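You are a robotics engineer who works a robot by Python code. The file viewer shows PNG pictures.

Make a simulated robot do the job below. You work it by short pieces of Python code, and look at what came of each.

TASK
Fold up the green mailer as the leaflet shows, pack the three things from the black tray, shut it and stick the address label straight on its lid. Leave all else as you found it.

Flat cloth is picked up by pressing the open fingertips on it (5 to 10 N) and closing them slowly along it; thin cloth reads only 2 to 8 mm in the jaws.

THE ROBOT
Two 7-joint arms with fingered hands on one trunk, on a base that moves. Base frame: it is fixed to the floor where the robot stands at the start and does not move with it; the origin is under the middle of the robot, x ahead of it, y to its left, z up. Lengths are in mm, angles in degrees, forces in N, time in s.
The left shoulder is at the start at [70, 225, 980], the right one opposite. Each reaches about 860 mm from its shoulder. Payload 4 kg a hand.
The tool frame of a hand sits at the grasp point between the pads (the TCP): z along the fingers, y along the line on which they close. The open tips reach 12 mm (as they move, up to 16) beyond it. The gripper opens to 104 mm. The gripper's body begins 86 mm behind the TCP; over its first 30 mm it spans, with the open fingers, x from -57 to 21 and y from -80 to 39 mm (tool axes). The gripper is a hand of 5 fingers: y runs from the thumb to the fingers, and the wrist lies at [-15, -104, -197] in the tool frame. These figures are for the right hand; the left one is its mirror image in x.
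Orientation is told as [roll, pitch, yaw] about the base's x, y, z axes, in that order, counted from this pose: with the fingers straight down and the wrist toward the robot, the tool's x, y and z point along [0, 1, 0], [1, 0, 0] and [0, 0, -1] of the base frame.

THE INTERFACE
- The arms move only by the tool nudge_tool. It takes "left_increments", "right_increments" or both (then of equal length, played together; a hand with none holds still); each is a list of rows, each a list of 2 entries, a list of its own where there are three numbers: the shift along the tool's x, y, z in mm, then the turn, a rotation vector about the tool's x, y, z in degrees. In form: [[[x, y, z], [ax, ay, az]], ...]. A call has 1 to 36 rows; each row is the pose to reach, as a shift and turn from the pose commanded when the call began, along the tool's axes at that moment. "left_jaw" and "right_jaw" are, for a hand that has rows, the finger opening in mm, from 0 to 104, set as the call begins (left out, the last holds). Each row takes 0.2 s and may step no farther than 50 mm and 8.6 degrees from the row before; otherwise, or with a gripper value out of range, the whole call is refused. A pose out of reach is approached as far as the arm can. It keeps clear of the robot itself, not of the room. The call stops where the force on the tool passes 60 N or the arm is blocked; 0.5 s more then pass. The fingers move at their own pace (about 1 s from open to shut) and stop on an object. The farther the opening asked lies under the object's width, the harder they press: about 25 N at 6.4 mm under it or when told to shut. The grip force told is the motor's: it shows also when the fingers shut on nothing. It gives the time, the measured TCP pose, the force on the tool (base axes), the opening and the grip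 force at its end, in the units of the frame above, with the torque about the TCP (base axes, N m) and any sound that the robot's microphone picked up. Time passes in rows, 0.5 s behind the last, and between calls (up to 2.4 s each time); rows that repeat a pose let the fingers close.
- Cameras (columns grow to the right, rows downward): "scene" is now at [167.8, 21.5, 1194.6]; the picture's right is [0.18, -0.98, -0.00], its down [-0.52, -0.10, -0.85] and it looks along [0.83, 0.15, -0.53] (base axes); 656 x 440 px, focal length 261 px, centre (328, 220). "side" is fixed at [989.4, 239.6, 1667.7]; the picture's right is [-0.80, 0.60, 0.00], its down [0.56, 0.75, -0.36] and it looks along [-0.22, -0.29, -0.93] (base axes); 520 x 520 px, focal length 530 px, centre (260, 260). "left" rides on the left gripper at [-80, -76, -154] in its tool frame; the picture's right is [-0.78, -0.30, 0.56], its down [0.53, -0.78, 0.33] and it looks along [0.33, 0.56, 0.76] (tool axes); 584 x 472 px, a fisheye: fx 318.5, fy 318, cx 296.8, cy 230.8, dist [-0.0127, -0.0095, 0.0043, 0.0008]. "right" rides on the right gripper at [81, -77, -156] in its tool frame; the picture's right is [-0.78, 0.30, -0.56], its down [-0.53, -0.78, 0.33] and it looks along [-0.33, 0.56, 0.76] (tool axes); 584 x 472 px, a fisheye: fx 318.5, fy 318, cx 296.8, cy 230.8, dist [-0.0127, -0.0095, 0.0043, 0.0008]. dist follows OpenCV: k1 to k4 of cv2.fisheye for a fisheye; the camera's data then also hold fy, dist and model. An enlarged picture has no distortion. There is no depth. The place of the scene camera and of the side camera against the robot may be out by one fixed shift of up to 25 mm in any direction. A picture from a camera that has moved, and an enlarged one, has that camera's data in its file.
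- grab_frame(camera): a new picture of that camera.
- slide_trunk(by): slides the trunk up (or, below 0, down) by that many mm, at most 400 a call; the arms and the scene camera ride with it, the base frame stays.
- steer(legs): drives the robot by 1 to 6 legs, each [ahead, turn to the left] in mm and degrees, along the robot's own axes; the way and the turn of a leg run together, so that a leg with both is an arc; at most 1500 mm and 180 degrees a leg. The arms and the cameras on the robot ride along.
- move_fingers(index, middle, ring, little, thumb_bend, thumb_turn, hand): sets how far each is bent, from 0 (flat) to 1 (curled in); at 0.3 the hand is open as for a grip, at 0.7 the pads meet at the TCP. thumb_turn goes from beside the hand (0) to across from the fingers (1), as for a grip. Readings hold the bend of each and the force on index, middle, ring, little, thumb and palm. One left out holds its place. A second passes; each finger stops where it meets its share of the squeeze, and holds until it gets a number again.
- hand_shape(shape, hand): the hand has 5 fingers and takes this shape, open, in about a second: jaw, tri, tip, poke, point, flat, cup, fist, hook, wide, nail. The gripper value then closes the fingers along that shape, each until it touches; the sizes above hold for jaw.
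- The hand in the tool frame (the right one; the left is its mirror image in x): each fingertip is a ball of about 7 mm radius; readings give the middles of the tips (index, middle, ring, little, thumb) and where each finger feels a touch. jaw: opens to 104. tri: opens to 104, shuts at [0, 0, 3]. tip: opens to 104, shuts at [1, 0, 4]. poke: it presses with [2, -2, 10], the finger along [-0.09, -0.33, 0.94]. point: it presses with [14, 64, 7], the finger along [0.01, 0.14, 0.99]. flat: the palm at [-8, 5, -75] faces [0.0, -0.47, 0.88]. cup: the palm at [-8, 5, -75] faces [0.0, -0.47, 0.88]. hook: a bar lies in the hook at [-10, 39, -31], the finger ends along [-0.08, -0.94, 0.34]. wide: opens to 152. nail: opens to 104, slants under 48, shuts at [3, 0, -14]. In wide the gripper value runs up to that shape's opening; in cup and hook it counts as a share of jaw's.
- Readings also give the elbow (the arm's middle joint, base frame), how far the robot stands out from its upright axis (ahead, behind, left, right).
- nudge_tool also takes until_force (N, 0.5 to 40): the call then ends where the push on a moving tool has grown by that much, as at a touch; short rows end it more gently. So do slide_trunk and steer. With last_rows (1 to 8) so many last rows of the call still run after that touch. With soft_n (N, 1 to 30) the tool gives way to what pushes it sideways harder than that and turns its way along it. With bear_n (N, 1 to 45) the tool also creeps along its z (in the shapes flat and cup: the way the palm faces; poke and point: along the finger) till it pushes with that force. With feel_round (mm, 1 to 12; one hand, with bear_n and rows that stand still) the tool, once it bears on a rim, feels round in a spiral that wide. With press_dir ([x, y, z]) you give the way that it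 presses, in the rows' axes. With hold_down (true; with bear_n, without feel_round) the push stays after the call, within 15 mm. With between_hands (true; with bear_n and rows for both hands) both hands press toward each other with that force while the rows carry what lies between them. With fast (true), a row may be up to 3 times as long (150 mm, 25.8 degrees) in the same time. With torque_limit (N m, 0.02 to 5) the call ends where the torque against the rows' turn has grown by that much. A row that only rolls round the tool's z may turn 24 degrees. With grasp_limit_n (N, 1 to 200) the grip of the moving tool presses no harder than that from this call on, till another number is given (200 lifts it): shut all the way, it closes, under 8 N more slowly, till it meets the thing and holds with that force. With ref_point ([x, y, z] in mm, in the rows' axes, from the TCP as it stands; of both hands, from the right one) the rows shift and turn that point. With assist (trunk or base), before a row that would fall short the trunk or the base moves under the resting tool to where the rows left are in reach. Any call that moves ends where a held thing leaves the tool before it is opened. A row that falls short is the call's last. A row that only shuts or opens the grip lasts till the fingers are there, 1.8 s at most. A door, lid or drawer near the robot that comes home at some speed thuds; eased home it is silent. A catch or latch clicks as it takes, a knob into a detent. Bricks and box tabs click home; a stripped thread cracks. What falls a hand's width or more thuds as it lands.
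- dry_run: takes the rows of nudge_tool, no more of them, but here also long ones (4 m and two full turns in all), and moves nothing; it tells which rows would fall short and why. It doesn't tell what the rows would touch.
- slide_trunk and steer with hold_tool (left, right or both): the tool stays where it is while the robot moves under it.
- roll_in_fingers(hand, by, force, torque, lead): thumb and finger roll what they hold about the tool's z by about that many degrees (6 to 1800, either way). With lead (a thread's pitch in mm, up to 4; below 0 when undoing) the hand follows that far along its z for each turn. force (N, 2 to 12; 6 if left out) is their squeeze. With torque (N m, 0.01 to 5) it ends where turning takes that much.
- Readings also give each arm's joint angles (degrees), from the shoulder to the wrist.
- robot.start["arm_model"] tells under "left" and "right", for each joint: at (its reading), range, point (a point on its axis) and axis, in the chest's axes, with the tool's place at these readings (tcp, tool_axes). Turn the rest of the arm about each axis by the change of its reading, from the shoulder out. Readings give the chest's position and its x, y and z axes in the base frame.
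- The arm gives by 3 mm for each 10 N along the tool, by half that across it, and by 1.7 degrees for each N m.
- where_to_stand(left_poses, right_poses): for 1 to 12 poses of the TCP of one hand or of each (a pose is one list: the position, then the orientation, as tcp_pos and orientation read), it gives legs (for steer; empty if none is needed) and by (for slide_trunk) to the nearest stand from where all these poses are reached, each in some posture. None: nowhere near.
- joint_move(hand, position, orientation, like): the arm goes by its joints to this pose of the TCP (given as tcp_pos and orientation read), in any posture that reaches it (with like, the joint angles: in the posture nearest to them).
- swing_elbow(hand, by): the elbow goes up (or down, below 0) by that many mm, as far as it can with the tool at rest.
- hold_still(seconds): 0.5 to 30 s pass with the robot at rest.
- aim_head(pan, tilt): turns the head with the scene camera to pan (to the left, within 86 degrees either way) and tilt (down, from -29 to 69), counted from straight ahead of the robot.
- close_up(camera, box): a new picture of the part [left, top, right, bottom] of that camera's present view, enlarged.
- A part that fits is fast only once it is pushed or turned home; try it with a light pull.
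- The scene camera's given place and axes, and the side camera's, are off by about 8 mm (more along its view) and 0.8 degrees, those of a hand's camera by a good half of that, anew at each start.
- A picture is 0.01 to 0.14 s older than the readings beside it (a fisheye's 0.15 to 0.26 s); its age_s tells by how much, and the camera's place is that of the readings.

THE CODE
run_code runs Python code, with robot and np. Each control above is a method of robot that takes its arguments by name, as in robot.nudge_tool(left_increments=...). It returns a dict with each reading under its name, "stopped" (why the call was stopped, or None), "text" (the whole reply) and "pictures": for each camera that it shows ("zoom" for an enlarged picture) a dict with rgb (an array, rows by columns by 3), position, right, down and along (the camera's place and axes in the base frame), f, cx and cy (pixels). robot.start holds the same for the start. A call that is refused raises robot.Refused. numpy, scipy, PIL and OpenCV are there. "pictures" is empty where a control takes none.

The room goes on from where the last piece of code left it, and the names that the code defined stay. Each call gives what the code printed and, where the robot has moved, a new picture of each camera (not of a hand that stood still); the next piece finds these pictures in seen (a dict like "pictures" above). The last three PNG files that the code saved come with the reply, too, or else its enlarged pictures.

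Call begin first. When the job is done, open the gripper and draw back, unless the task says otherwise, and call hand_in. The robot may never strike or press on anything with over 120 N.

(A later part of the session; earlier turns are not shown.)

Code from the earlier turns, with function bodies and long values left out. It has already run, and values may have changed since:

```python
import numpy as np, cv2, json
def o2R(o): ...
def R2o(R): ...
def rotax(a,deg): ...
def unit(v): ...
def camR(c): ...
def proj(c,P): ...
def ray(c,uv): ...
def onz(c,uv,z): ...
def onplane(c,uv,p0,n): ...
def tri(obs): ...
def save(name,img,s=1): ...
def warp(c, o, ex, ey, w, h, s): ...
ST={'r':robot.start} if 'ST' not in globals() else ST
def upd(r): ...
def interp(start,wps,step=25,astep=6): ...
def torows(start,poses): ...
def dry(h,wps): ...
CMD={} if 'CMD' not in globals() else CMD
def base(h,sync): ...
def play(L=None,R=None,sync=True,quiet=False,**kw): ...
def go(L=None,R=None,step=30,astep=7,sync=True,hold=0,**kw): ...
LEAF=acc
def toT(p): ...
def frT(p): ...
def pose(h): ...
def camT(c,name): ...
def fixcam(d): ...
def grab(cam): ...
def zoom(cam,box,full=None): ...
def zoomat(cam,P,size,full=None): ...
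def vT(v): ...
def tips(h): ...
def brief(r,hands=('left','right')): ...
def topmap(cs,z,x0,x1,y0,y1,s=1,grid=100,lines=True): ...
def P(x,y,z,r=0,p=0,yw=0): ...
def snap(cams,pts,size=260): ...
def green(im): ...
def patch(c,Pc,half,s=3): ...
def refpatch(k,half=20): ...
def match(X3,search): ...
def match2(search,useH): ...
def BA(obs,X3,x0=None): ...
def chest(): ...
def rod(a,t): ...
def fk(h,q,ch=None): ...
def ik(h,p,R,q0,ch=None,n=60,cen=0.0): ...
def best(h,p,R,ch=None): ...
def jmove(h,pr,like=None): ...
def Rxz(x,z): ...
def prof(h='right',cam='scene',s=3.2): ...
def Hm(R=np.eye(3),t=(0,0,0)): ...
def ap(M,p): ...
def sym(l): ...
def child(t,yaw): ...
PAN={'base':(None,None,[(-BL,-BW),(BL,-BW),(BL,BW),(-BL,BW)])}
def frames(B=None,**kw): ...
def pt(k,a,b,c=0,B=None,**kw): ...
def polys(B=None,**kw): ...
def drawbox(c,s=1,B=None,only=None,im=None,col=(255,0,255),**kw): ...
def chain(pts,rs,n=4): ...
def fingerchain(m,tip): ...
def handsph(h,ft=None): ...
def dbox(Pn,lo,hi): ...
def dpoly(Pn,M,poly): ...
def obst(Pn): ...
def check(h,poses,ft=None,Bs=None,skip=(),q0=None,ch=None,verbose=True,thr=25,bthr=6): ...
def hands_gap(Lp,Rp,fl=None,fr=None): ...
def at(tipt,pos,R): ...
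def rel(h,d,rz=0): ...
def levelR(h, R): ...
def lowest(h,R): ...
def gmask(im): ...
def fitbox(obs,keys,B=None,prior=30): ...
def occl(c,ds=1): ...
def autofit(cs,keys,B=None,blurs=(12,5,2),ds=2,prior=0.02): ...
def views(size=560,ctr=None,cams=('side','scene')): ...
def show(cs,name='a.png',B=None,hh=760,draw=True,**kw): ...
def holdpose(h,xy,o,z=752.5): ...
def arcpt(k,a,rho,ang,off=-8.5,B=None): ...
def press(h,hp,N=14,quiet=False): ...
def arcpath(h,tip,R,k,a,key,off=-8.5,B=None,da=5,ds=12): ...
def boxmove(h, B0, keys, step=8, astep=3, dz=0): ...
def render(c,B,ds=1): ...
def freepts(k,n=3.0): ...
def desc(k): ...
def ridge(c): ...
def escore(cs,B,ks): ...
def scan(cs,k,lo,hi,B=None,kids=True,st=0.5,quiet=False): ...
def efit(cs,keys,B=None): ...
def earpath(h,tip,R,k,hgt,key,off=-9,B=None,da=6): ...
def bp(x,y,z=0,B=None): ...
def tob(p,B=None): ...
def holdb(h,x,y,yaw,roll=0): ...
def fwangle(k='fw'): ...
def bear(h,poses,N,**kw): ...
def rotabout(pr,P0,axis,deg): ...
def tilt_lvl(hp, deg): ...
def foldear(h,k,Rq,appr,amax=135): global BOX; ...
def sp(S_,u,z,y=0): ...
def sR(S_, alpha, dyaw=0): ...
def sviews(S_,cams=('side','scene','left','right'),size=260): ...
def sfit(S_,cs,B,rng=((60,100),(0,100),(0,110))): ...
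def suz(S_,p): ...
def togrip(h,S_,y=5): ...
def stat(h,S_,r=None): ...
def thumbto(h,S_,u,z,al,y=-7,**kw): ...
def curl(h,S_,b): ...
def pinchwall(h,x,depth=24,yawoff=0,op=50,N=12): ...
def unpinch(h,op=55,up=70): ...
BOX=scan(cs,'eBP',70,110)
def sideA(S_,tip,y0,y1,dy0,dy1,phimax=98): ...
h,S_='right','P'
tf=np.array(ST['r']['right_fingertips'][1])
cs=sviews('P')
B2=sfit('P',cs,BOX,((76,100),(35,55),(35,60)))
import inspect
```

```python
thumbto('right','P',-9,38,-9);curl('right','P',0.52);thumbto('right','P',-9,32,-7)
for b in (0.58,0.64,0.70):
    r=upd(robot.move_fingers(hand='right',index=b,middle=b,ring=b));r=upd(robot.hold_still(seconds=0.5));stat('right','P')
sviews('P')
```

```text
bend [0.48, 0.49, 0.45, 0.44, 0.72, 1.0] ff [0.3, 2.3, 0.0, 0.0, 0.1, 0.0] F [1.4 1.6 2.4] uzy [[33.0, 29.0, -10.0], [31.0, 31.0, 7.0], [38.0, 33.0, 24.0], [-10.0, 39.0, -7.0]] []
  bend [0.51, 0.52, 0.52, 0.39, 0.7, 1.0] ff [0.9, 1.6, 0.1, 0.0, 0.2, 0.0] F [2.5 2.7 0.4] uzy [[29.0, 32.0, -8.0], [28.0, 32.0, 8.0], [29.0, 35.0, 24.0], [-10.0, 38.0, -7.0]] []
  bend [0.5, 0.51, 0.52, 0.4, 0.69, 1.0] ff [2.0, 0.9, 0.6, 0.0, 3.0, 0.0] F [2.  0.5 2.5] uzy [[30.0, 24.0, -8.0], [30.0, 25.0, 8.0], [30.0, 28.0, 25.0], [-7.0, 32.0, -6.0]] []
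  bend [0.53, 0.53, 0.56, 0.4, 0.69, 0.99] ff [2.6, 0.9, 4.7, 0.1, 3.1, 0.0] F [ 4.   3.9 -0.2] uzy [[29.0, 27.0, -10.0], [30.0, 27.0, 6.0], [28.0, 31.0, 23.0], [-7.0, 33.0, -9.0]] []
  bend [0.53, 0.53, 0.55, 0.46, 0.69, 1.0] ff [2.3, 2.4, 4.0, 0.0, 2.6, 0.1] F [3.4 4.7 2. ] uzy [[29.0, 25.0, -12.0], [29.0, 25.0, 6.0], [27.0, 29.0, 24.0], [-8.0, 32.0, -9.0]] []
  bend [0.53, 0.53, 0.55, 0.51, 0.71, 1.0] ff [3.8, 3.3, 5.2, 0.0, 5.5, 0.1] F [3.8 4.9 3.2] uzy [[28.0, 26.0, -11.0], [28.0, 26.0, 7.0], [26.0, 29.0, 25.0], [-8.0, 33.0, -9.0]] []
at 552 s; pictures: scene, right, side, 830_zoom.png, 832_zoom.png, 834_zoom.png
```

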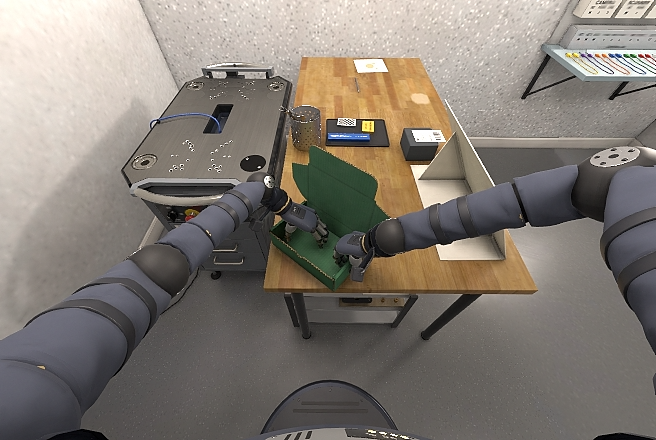

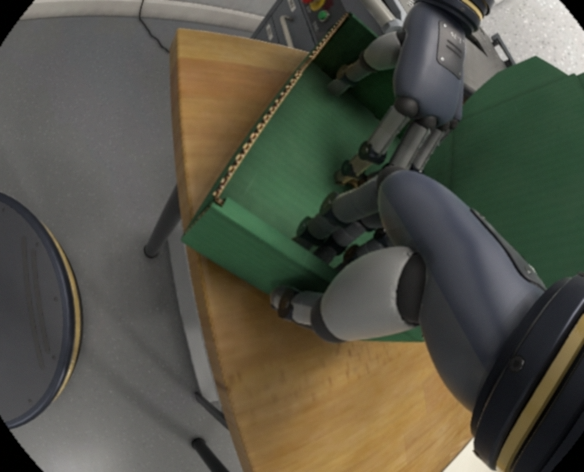

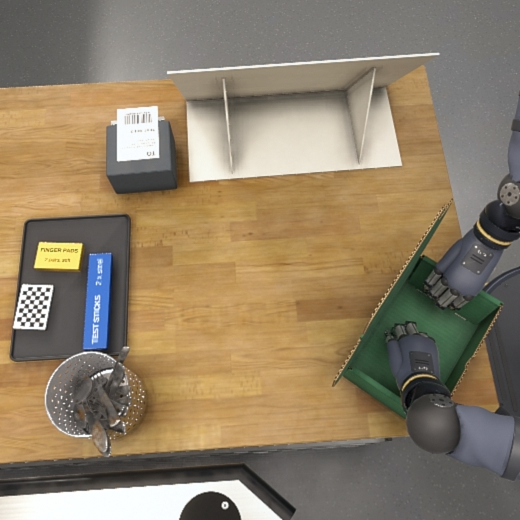

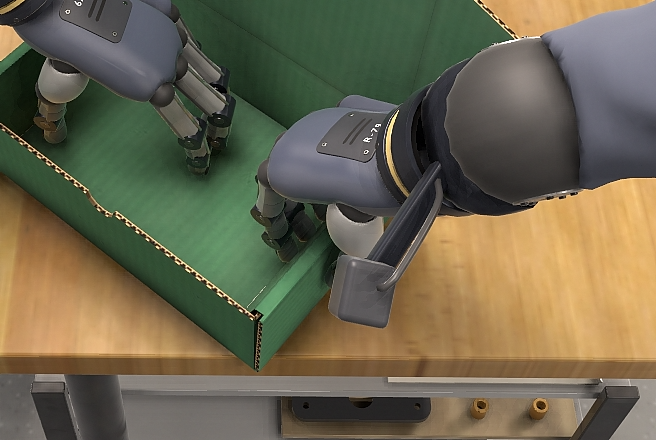

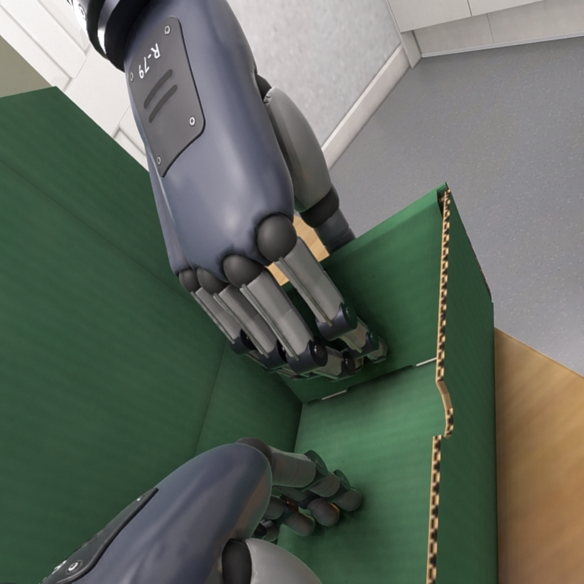

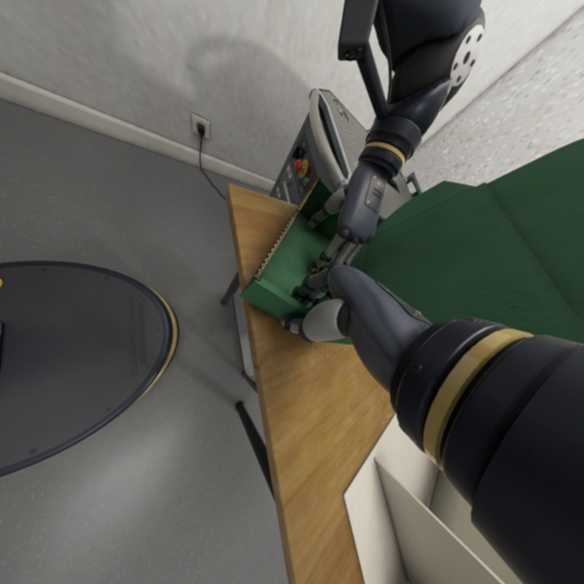

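```python
for i in range(3):
    go(R=rel('right',[0,0,2.5]),step=1.25,sync=False,hold=2,quiet=True);stat('right','P')
play(R=[CMD['right']]*2,sync=False,grasp_limit_n=200,quiet=True);stat('right','P')
r=upd(robot.move_fingers(hand='right',index=0.8,middle=0.8,ring=0.8,thumb_bend=0.85));stat('right','P')
r=upd(robot.hold_still(seconds=1));stat('right','P')
sviews('P',cams=('scene','left'))
```

```text
bend [0.53, 0.53, 0.55, 0.51, 0.71, 1.0] ff [3.3, 3.1, 4.9, 0.1, 4.6, 0.0] F [ 3.4  6.  -1.7] uzy [[28.0, 27.0, -10.0], [30.0, 27.0, 7.0], [27.0, 31.0, 26.0], [-7.0, 34.0, -8.0]] []
  bend [0.53, 0.53, 0.55, 0.51, 0.71, 1.0] ff [3.1, 2.6, 4.2, 0.1, 4.4, 0.1] F [ 4.2  4.9 -4.6] uzy [[28.0, 27.0, -10.0], [28.0, 27.0, 8.0], [25.0, 31.0, 26.0], [-7.0, 35.0, -8.0]] []
  bend [0.53, 0.53, 0.55, 0.51, 0.72, 1.0] ff [2.6, 2.2, 3.7, 0.0, 4.0, 0.1] F [ 3.3  5.2 -5.4] uzy [[27.0, 32.0, -10.0], [28.0, 31.0, 8.0], [25.0, 35.0, 26.0], [-6.0, 39.0, -8.0]] []
  bend [0.53, 0.53, 0.55, 0.52, 0.67, 1.0] ff [2.9, 3.6, 3.6, 0.0, 6.3, 0.0] F [ 3.4  4.8 -3.3] uzy [[28.0, 32.0, -11.0], [28.0, 30.0, 7.0], [26.0, 35.0, 25.0], [-5.0, 41.0, -8.0]] []
  bend [0.55, 0.55, 0.57, 0.52, 0.72, 0.99] ff [5.3, 5.5, 5.5, 0.1, 10.8, 0.0] F [ 4.5  4.1 -1.1] uzy [[27.0, 32.0, -12.0], [26.0, 31.0, 8.0], [24.0, 36.0, 24.0], [-6.0, 39.0, -10.0]] []
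  bend [0.55, 0.55, 0.57, 0.52, 0.72, 0.99] ff [5.4, 5.3, 5.4, 0.0, 10.9, 0.0] F [ 4.5  4.1 -0.5] uzy [[27.0, 32.0, -12.0], [26.0, 31.0, 8.0], [24.0, 36.0, 24.0], [-6.0, 39.0, -10.0]] []
at 558 s; pictures: scene, right, side, 843_zoom.png, 845_zoom.png
```

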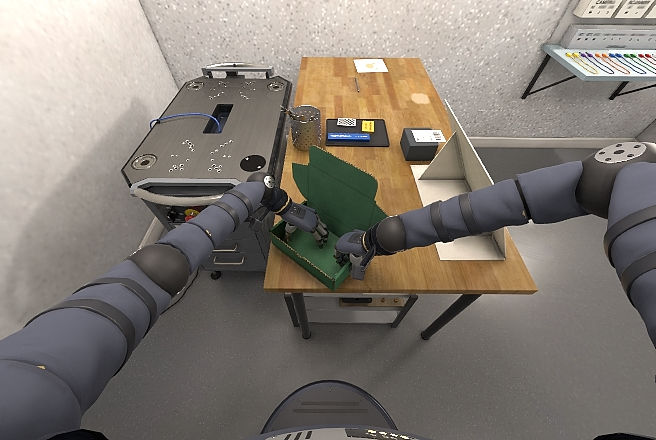

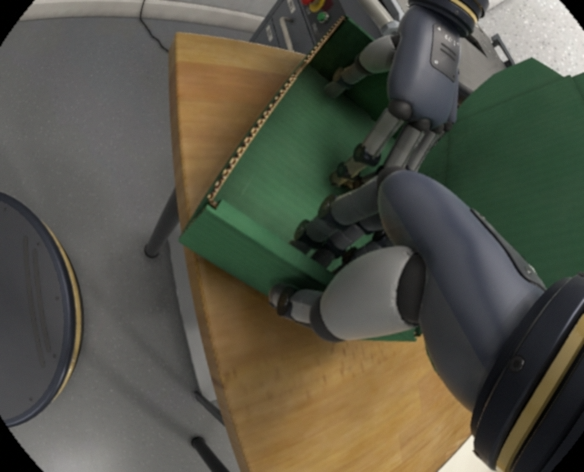

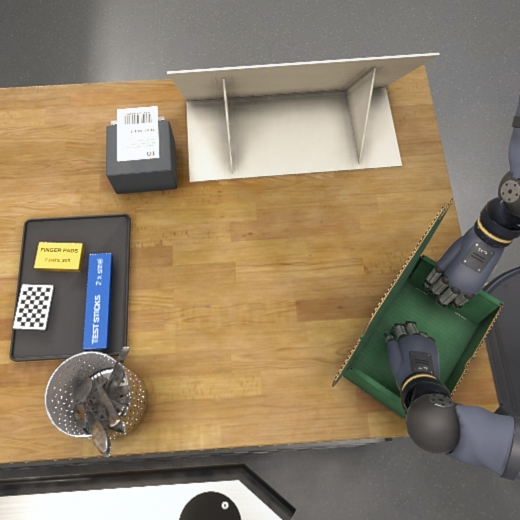

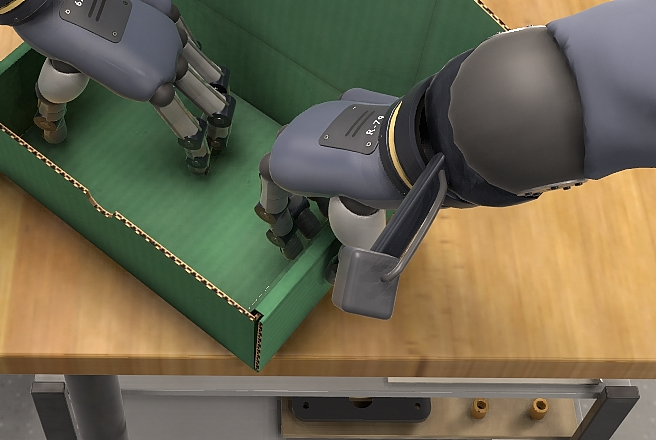

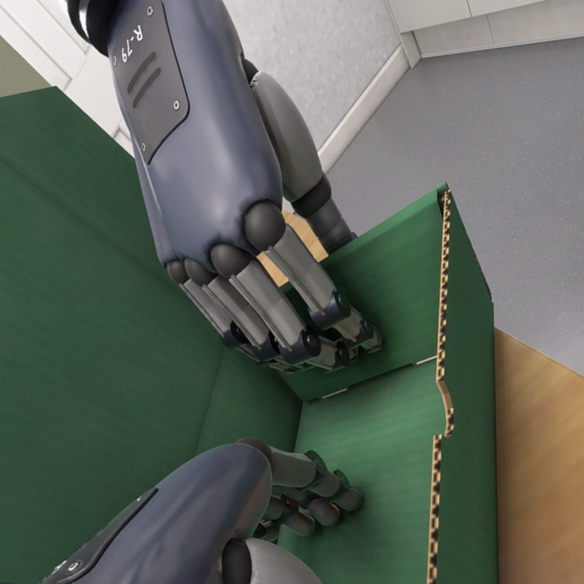

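```python
for i in range(3):
    r=go(R=rel('right',[0,0,2.0]),step=1.0,sync=False,hold=2,quiet=True);stat('right','P')
    if suz('P',tips('right'))[0,0]<18: break
sviews('P',cams=('scene','left'))
```

```text
bend [0.55, 0.55, 0.57, 0.52, 0.72, 0.99] ff [4.9, 4.7, 5.2, 0.1, 9.1, 0.0] F [ 4.6  4.  -3.9] uzy [[25.0, 33.0, -12.0], [25.0, 31.0, 8.0], [23.0, 36.0, 24.0], [-7.0, 39.0, -10.0]] []
  bend [0.55, 0.55, 0.57, 0.52, 0.72, 0.99] ff [4.5, 4.3, 4.8, 0.0, 8.9, 0.0] F [ 4.1  4.2 -5.6] uzy [[24.0, 33.0, -12.0], [24.0, 32.0, 8.0], [23.0, 36.0, 24.0], [-7.0, 39.0, -10.0]] []
  bend [0.55, 0.56, 0.58, 0.52, 0.72, 0.99] ff [4.1, 3.9, 4.5, 0.1, 8.1, 0.0] F [ 3.7  4.1 -8.6] uzy [[23.0, 34.0, -12.0], [23.0, 32.0, 7.0], [22.0, 37.0, 23.0], [-7.0, 40.0, -11.0]] []
at 560 s; pictures: scene, side, 851_zoom.png, 853_zoom.png
```

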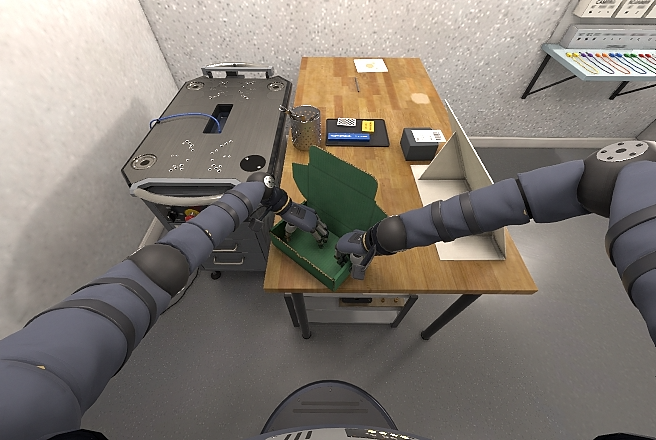

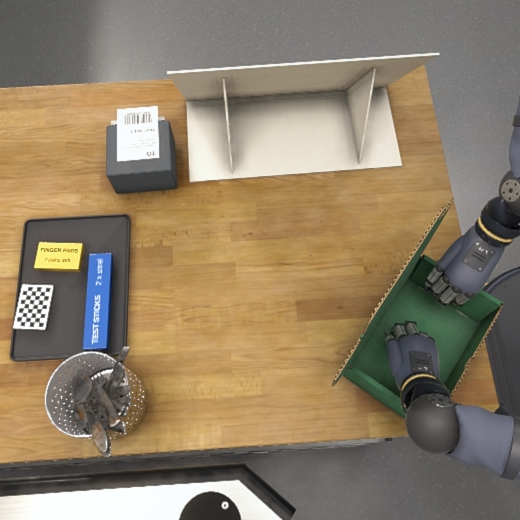

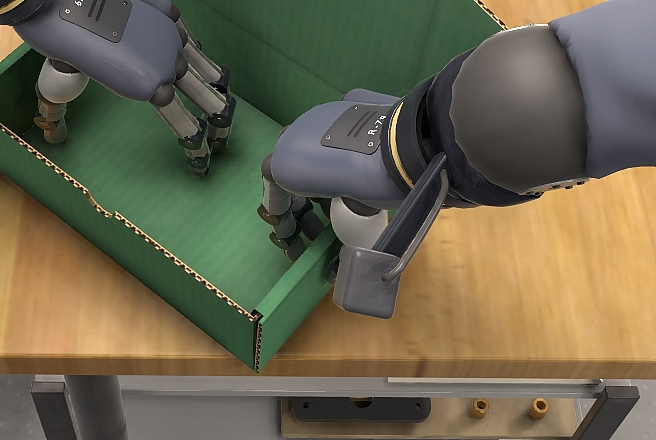

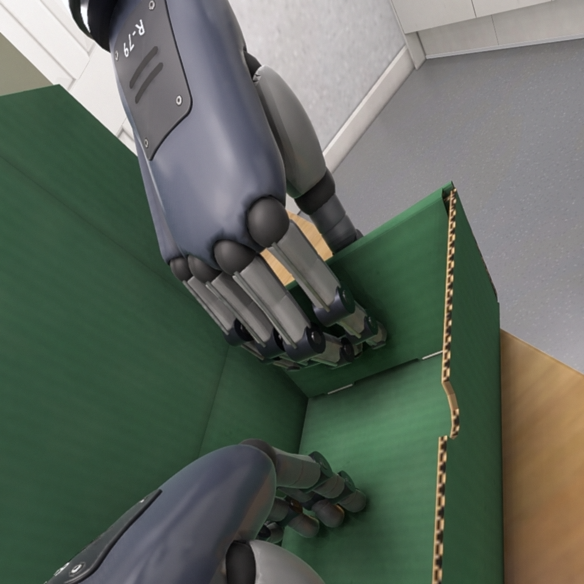

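```python
r=upd(robot.move_fingers(hand='right',index=0.8,middle=0.8,ring=0.8,thumb_bend=0.85));stat('right','P')
r=upd(robot.hold_still(seconds=1));stat('right','P')
sviews('P',cams=('scene','left'))
```

```text
bend [0.56, 0.56, 0.58, 0.52, 0.72, 0.99] ff [5.1, 6.9, 6.3, 0.1, 15.2, 0.0] F [ 2.7  3.2 -7.6] uzy [[20.0, 33.0, -12.0], [20.0, 33.0, 6.0], [20.0, 37.0, 25.0], [-7.0, 40.0, -10.0]] []
  bend [0.56, 0.56, 0.58, 0.52, 0.72, 0.99] ff [4.7, 6.6, 6.0, 0.1, 14.4, 0.0] F [ 2.1  2.  -7.4] uzy [[20.0, 34.0, -11.0], [19.0, 34.0, 7.0], [18.0, 38.0, 25.0], [-8.0, 41.0, -9.0]] []
at 562 s; pictures: scene, side, 858_zoom.png, 860_zoom.png
```

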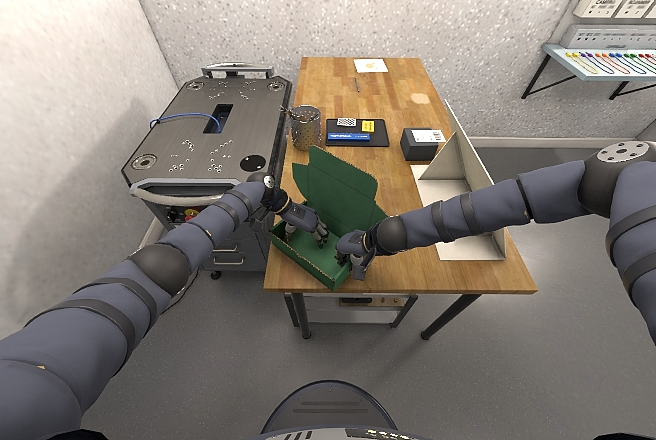

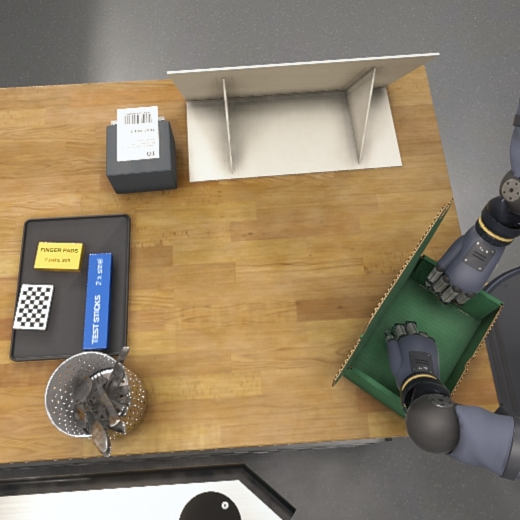

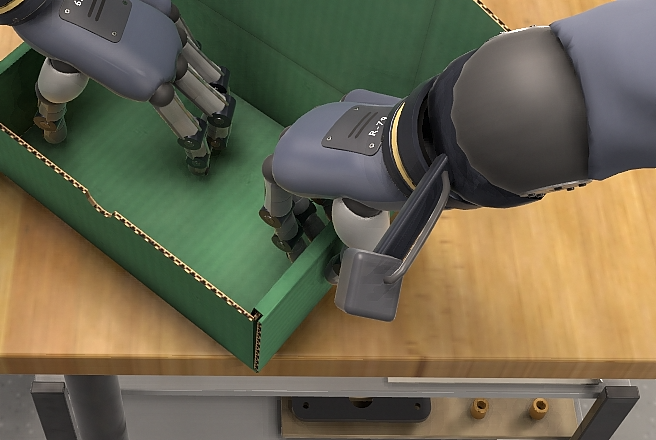

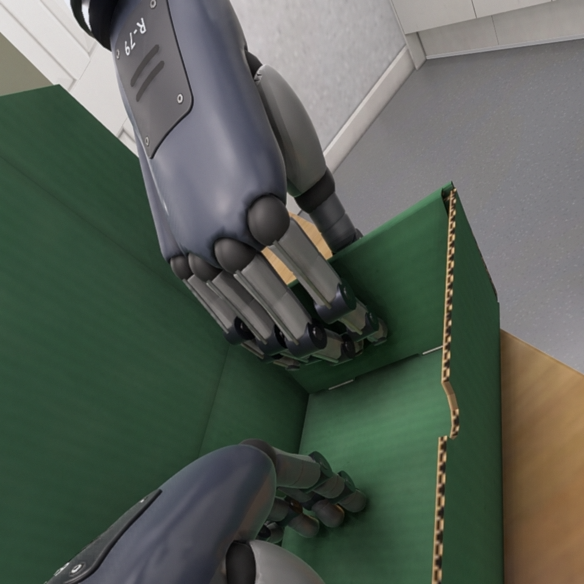

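```python
for i in range(2):
    r=upd(robot.move_fingers(hand='right',index=0.8,middle=0.8,ring=0.8,thumb_bend=0.85));stat('right','P')
    r=upd(robot.hold_still(seconds=1));stat('right','P')
cs=views(110,sp('P',12,10),('left',))
cs=views(200,sp('P',5,50),('scene',))
```

```text
bend [0.57, 0.58, 0.6, 0.52, 0.73, 0.99] ff [4.4, 6.2, 6.3, 0.0, 15.7, 0.0] F [ 1.9  1.9 -7.6] uzy [[17.0, 34.0, -12.0], [17.0, 33.0, 8.0], [16.0, 38.0, 26.0], [-5.0, 43.0, -10.0]] []
  bend [0.59, 0.6, 0.62, 0.52, 0.74, 0.99] ff [3.0, 4.6, 5.4, 0.0, 14.6, 0.1] F [-0.4 -0.1 -8.2] uzy [[15.0, 35.0, -10.0], [15.0, 35.0, 8.0], [13.0, 40.0, 25.0], [-7.0, 43.0, -11.0]] []
  bend [0.62, 0.62, 0.64, 0.52, 0.75, 0.99] ff [6.2, 6.4, 7.0, 0.0, 18.6, 0.1] F [ 0.2 -0.5 -8.6] uzy [[14.0, 37.0, -10.0], [14.0, 36.0, 9.0], [14.0, 40.0, 26.0], [-5.0, 43.0, -10.0]] []
  bend [0.62, 0.62, 0.64, 0.52, 0.75, 0.99] ff [6.1, 6.6, 7.2, 0.1, 18.5, 0.0] F [ 0.9  0.5 -8.6] uzy [[14.0, 36.0, -10.0], [14.0, 36.0, 8.0], [14.0, 40.0, 26.0], [-5.0, 43.0, -10.0]] []
at 566 s; pictures: scene, right, side, 867_zoom.png, 869_zoom.png
```

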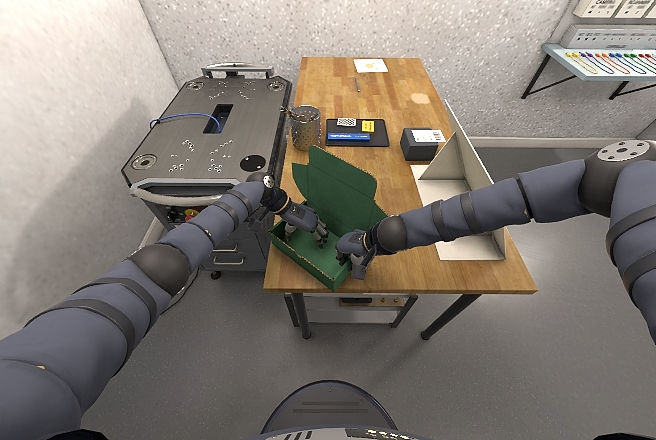

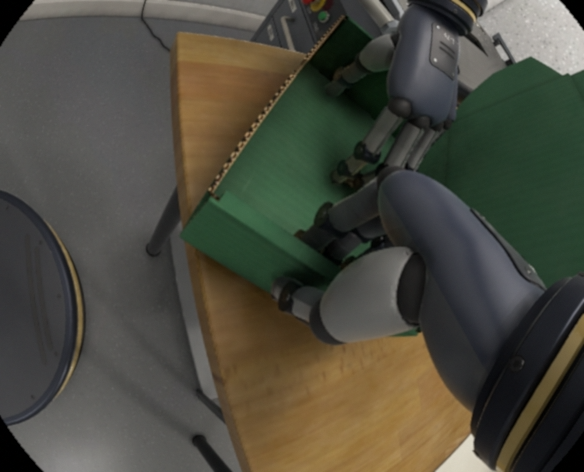

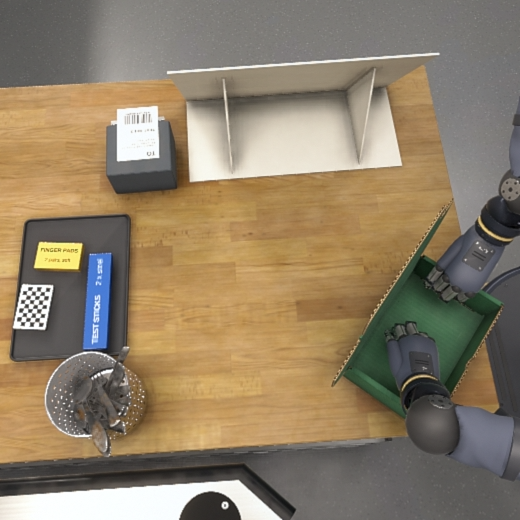

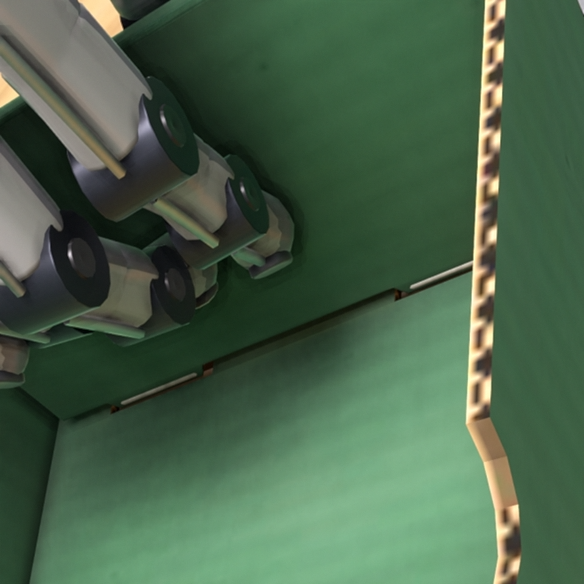

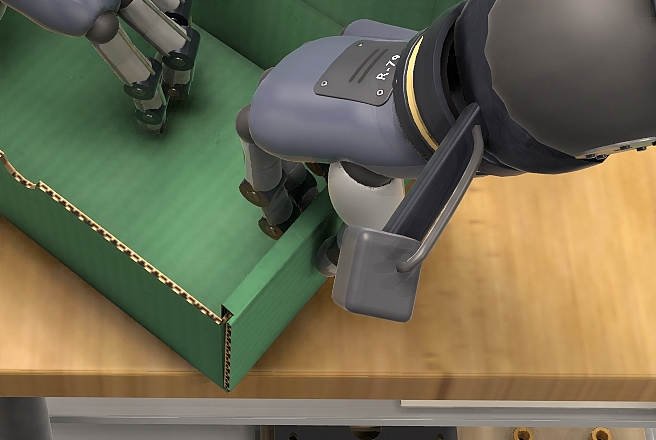

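```python
for i in range(4):
    r=go(R=rel('right',[0,0,-3]),step=1.5,sync=False,hold=2,quiet=True);stat('right','P')
    if vT(r.get('right_mean force',r['right_force']))[2]>8: break
cs=views(110,sp('P',12,10),('left',))
r=upd(robot.move_fingers(hand='right',index=0.57,middle=0.57,ring=0.58,thumb_bend=0.66));stat('right','P',r);print([l for l in r['text'].split('\n') if 'heard' in l])
r=upd(robot.move_fingers(hand='right',index=0.48,middle=0.48,ring=0.48,little=0.45,thumb_bend=0.55));stat('right','P',r)
r=upd(robot.hold_still(seconds=1));stat('right','P')
cs=views(110,sp('P',12,10),('left',))
cs=views(200,sp('P',5,50),('scene',))
```

```text
bend [0.62, 0.63, 0.64, 0.52, 0.75, 0.99] ff [5.9, 6.1, 6.6, 0.0, 19.7, 0.0] F [-0.6 -1.  -4.8] uzy [[14.0, 34.0, -10.0], [14.0, 33.0, 7.0], [13.0, 39.0, 25.0], [-5.0, 41.0, -10.0]] []
  bend [0.62, 0.63, 0.65, 0.52, 0.75, 0.99] ff [6.2, 6.4, 6.9, 0.2, 20.6, 0.0] F [-1.  -1.2  0.2] uzy [[14.0, 33.0, -10.0], [14.0, 33.0, 7.0], [13.0, 38.0, 26.0], [-5.0, 40.0, -10.0]] []
  bend [0.62, 0.63, 0.65, 0.52, 0.75, 0.99] ff [6.2, 6.4, 6.8, 0.0, 21.7, 0.0] F [-1.6 -1.5  6.1] uzy [[14.0, 34.0, -11.0], [13.0, 34.0, 7.0], [13.0, 38.0, 24.0], [-5.0, 40.0, -10.0]] []
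  bend [0.63, 0.64, 0.65, 0.52, 0.67, 0.99] ff [5.9, 6.5, 6.5, 0.1, 23.2, 0.1] F [-2.5 -3.1 11.5] uzy [[14.0, 34.0, -10.0], [14.0, 34.0, 7.0], [14.0, 38.0, 25.0], [-5.0, 40.0, -10.0]] []
  bend [0.56, 0.56, 0.57, 0.52, 0.66, 0.99] ff [0.1, 0.0, 0.0, 0.0, 0.0, 0.0] F [-0.8 -0.8  2.9] uzy [[23.0, 27.0, -9.0], [23.0, 28.0, 7.0], [23.0, 31.0, 25.0], [-15.0, 34.0, -8.0]] ['heard: click, click']
['heard: click, click']
  bend [0.48, 0.48, 0.48, 0.46, 0.53, 0.98] ff [0.0, 0.1, 0.0, 0.0, 0.0, 0.0] F [-0.  -0.3 -0. ] uzy [[34.0, 27.0, -9.0], [34.0, 26.0, 7.0], [35.0, 30.0, 23.0], [-29.0, 35.0, -7.0]] []
  bend [0.48, 0.48, 0.48, 0.44, 0.51, 0.98] ff [0.1, 0.0, 0.0, 0.1, 0.0, 0.0] F [-0.1  0.1  0.1] uzy [[34.0, 27.0, -9.0], [34.0, 26.0, 7.0], [35.0, 30.0, 23.0], [-29.0, 35.0, -7.0]] []
at 573 s; pictures: scene, right, side, 876_zoom.png, 881_zoom.png, 883_zoom.png
```

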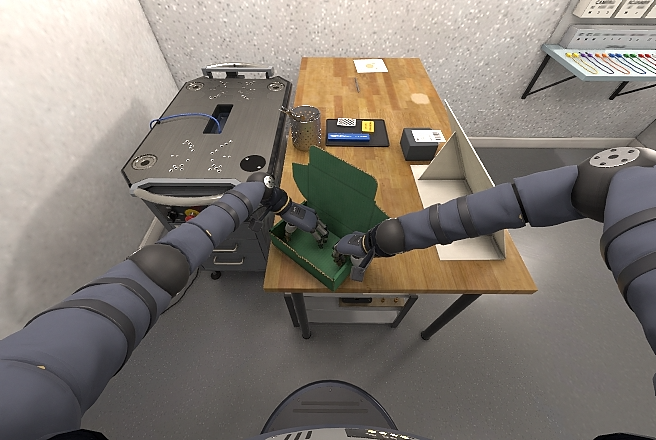

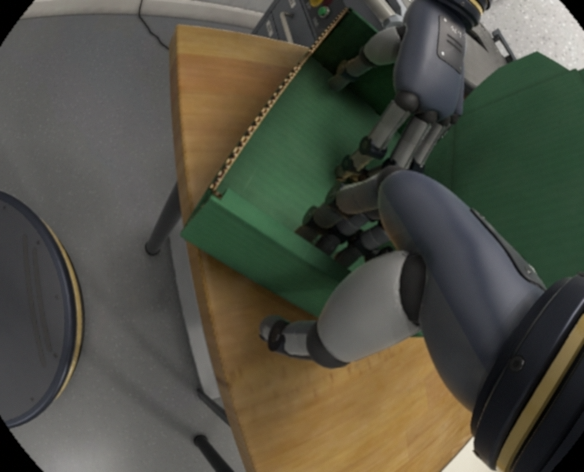

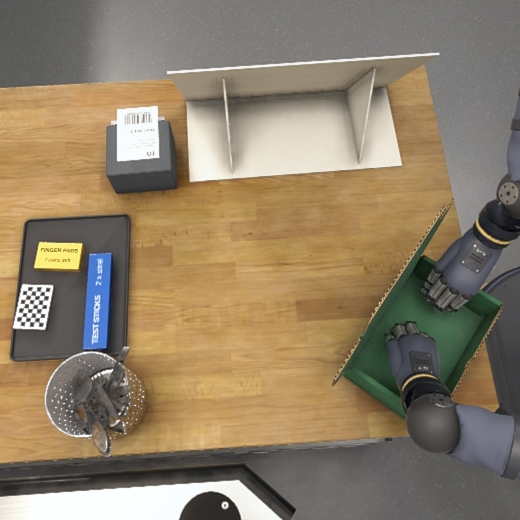

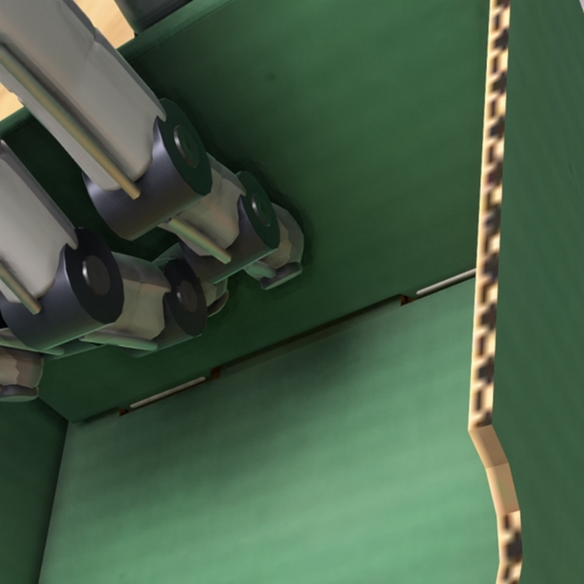

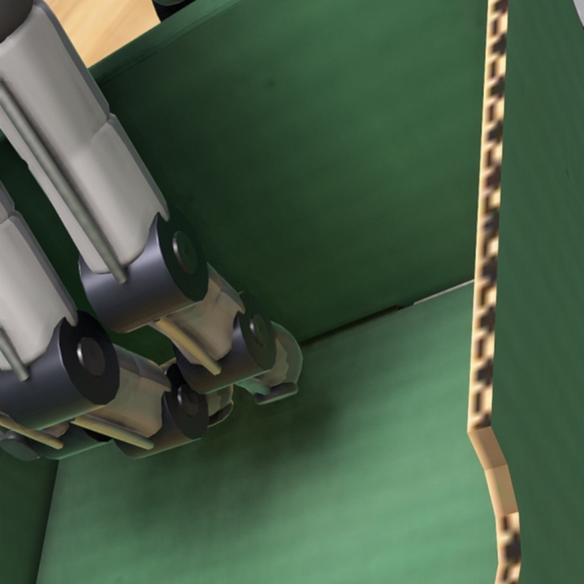

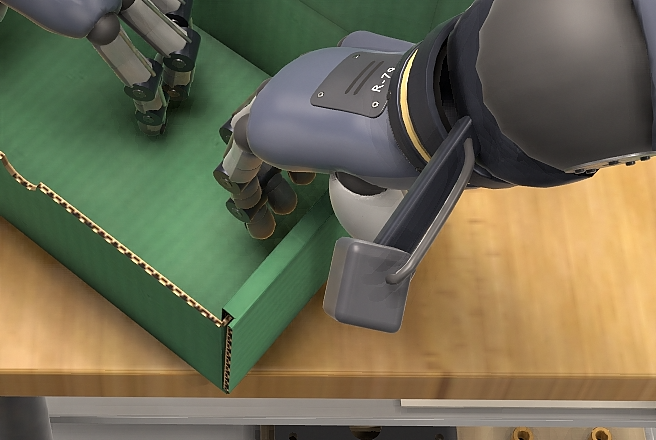

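```python
BOX.update(sP=90.5,tP=88,iP=91.5)
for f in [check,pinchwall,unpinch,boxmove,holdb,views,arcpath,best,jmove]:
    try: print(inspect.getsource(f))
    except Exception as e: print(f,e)
print(CMD['left'][0],R2o(CMD['left'][1]),pose('left')[0])
r=go(R=rel('right',[0,0,90]),step=8,sync=False,until_force=6)
```

```text
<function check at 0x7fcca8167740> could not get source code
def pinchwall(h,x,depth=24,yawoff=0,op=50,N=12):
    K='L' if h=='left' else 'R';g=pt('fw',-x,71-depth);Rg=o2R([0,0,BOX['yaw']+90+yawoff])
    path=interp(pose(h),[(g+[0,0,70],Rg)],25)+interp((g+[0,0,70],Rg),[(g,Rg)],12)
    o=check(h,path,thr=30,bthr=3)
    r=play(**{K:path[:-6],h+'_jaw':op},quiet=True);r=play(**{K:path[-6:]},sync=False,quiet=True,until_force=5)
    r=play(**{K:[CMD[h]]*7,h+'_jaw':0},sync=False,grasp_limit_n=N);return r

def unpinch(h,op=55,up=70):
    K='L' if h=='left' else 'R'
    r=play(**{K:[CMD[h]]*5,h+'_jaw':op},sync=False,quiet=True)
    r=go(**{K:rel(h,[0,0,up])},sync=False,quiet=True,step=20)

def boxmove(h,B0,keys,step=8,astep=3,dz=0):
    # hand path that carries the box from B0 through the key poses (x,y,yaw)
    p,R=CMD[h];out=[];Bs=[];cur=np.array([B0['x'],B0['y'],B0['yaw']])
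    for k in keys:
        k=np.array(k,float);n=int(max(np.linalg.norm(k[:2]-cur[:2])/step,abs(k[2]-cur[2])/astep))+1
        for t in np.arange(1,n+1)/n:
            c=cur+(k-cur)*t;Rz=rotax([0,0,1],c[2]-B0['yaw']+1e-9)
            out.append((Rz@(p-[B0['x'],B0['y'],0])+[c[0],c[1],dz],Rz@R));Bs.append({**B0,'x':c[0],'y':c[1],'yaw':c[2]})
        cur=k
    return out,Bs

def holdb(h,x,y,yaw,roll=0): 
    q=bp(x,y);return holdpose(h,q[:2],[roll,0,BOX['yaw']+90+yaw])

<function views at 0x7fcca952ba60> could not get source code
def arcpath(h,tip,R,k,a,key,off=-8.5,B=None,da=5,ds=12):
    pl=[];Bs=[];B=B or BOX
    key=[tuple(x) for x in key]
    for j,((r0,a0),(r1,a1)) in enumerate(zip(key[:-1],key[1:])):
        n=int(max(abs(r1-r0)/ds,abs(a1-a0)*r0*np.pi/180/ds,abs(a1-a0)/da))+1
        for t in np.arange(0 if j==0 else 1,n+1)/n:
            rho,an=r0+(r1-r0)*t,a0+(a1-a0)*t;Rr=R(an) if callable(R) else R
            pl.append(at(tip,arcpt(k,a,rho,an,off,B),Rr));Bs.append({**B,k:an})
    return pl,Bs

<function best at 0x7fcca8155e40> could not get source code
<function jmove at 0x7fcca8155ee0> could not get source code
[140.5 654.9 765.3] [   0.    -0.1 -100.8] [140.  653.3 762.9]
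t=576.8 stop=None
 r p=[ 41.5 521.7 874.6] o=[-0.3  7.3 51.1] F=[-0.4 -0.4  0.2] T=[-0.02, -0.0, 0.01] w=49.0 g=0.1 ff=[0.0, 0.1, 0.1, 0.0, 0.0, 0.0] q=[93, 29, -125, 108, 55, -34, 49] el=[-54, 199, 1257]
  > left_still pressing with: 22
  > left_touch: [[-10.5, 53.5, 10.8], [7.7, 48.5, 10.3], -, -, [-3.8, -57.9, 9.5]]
at 577 s; pictures: scene, right, side
```

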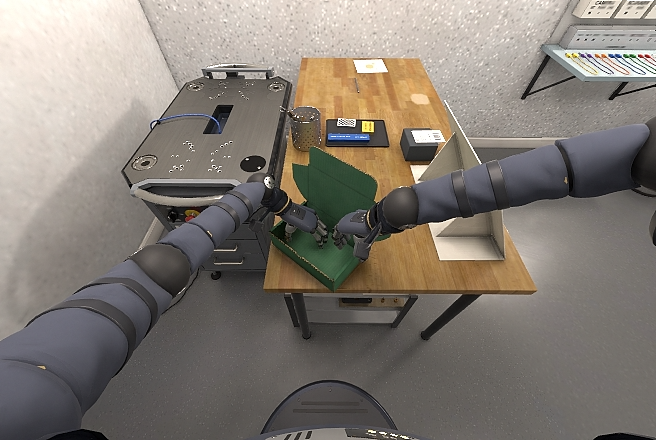

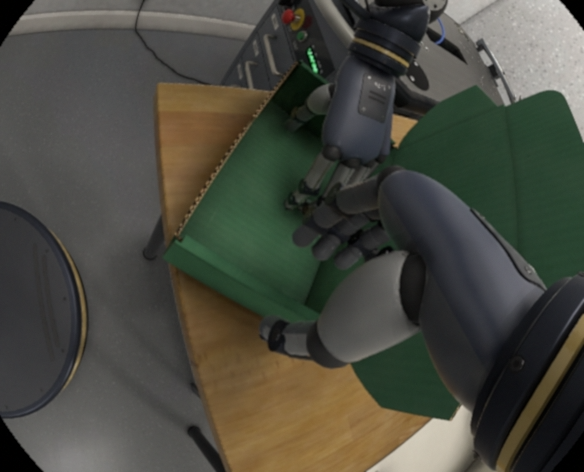

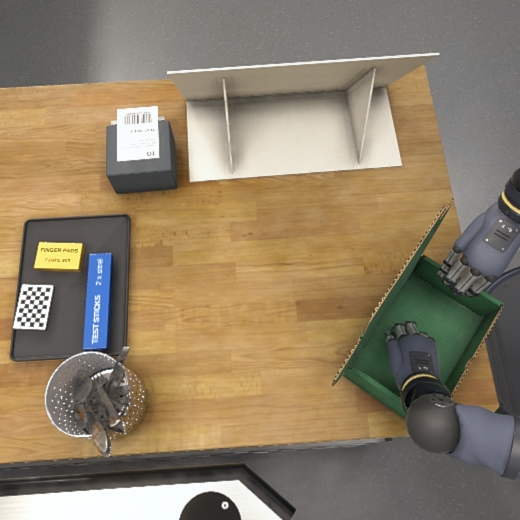

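```python
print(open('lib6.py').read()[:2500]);print(PAN);print(type(LEAF),getattr(LEAF,'shape',None))
save('leaf.png',LEAF if isinstance(LEAF,np.ndarray) else LEAF['rgb'])
```

```text
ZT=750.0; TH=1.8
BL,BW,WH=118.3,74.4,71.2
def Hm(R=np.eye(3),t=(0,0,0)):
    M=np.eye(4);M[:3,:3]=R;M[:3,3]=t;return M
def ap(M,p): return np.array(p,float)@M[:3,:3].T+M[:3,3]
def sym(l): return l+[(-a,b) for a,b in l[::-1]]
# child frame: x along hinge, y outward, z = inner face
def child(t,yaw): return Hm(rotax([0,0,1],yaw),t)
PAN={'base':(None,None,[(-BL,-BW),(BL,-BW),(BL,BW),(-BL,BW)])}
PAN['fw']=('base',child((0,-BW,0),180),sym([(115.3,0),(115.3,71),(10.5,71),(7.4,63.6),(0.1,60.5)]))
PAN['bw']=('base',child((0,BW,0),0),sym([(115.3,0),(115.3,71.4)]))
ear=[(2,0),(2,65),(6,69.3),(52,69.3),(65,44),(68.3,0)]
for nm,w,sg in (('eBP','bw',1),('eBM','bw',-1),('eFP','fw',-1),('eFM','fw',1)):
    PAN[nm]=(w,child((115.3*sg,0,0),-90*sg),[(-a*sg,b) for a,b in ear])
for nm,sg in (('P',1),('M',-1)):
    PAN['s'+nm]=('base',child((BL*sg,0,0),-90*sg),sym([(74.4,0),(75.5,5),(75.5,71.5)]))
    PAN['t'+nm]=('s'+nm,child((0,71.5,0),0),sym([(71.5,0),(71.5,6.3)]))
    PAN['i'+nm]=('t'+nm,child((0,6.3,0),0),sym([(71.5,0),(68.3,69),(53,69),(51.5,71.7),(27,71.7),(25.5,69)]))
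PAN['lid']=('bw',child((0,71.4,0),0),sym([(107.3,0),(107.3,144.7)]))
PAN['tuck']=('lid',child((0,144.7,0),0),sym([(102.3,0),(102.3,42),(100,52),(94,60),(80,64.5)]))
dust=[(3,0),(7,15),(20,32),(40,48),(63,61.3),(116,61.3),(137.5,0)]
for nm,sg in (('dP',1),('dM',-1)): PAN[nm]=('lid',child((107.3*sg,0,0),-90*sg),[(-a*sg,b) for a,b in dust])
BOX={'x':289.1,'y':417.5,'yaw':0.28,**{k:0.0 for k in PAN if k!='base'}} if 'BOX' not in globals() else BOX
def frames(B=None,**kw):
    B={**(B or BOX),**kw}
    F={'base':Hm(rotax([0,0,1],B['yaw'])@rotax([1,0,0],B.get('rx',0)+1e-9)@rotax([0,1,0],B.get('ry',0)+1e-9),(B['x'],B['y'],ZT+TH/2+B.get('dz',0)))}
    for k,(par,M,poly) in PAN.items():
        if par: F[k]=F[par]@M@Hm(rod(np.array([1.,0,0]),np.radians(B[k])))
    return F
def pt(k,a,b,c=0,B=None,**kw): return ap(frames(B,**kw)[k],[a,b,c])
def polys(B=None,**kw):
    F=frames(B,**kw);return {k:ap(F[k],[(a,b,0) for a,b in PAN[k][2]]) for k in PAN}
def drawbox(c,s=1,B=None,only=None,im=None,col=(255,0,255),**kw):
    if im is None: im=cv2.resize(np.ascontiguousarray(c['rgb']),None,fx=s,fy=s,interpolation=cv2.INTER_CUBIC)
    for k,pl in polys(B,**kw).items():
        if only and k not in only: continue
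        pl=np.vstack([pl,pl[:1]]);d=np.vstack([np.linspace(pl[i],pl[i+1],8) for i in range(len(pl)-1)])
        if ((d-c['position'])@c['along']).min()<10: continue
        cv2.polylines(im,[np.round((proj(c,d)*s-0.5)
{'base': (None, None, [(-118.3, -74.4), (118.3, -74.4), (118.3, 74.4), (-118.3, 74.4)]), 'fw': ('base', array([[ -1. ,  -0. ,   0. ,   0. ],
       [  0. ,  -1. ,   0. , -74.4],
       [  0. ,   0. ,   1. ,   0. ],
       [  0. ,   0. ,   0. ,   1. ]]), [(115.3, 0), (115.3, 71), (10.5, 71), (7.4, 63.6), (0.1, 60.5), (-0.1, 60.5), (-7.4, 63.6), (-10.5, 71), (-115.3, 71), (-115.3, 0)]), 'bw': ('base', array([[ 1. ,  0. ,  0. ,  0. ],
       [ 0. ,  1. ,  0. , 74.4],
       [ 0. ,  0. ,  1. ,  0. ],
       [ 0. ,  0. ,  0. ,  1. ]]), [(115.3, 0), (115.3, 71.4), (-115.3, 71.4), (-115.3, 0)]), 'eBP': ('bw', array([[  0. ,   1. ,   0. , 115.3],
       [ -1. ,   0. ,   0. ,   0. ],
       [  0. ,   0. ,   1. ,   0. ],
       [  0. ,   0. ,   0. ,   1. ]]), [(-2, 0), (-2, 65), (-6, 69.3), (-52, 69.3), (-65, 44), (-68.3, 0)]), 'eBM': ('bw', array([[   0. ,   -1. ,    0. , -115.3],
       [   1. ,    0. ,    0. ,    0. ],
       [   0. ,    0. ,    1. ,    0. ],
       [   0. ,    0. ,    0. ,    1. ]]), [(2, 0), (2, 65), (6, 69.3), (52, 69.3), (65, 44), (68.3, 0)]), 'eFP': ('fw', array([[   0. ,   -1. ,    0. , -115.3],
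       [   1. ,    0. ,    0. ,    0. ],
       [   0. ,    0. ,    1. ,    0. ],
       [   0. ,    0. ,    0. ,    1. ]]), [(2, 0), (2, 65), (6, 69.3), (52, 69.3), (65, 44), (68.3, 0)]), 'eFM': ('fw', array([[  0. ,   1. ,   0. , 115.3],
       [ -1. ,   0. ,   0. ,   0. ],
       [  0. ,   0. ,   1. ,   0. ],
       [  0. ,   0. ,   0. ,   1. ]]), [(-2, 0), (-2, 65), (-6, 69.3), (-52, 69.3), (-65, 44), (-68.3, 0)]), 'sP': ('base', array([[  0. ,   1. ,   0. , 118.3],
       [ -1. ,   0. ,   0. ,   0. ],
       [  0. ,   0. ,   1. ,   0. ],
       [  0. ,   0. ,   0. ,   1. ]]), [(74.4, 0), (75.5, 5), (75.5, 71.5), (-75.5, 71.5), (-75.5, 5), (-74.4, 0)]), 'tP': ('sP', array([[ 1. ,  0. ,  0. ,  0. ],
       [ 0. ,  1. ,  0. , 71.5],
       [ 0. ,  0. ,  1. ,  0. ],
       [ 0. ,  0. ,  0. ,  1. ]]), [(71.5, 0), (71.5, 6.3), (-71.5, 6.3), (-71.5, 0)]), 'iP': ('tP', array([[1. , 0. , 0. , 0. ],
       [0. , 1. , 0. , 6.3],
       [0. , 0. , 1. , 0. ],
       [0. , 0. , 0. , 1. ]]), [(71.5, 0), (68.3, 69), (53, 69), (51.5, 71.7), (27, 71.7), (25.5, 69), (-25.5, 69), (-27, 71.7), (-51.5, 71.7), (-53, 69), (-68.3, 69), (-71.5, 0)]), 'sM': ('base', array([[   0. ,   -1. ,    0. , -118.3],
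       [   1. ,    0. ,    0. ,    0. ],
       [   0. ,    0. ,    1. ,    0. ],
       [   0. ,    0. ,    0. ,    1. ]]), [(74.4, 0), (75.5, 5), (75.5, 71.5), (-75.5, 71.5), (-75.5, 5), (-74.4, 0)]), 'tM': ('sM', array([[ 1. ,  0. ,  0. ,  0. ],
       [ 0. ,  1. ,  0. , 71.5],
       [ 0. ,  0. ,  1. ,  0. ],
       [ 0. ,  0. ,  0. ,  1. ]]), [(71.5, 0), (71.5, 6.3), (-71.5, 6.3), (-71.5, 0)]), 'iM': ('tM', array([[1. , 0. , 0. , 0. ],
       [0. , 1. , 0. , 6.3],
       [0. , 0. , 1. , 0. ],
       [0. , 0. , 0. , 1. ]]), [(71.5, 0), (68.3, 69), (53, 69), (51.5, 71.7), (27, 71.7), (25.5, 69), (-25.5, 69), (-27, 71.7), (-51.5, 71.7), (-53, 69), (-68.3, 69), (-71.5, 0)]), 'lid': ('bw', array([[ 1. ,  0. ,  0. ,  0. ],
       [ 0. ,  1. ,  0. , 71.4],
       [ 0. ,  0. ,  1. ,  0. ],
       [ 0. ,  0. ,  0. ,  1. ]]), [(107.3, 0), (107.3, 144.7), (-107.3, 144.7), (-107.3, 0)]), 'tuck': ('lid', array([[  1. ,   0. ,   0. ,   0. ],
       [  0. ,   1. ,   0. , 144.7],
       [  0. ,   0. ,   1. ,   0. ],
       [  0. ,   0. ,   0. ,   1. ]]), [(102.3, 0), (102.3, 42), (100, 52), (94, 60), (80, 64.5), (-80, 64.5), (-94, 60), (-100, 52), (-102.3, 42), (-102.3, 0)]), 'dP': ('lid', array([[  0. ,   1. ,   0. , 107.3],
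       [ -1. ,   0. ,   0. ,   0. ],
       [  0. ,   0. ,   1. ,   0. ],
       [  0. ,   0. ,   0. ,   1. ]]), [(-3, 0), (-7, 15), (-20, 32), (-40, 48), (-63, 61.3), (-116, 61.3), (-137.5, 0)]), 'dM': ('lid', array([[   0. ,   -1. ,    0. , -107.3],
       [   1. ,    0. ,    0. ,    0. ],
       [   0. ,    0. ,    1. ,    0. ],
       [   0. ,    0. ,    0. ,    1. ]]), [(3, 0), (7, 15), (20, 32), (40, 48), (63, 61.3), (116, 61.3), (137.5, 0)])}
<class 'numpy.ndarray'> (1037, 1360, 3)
at 577 s; pictures: leaf.png
```

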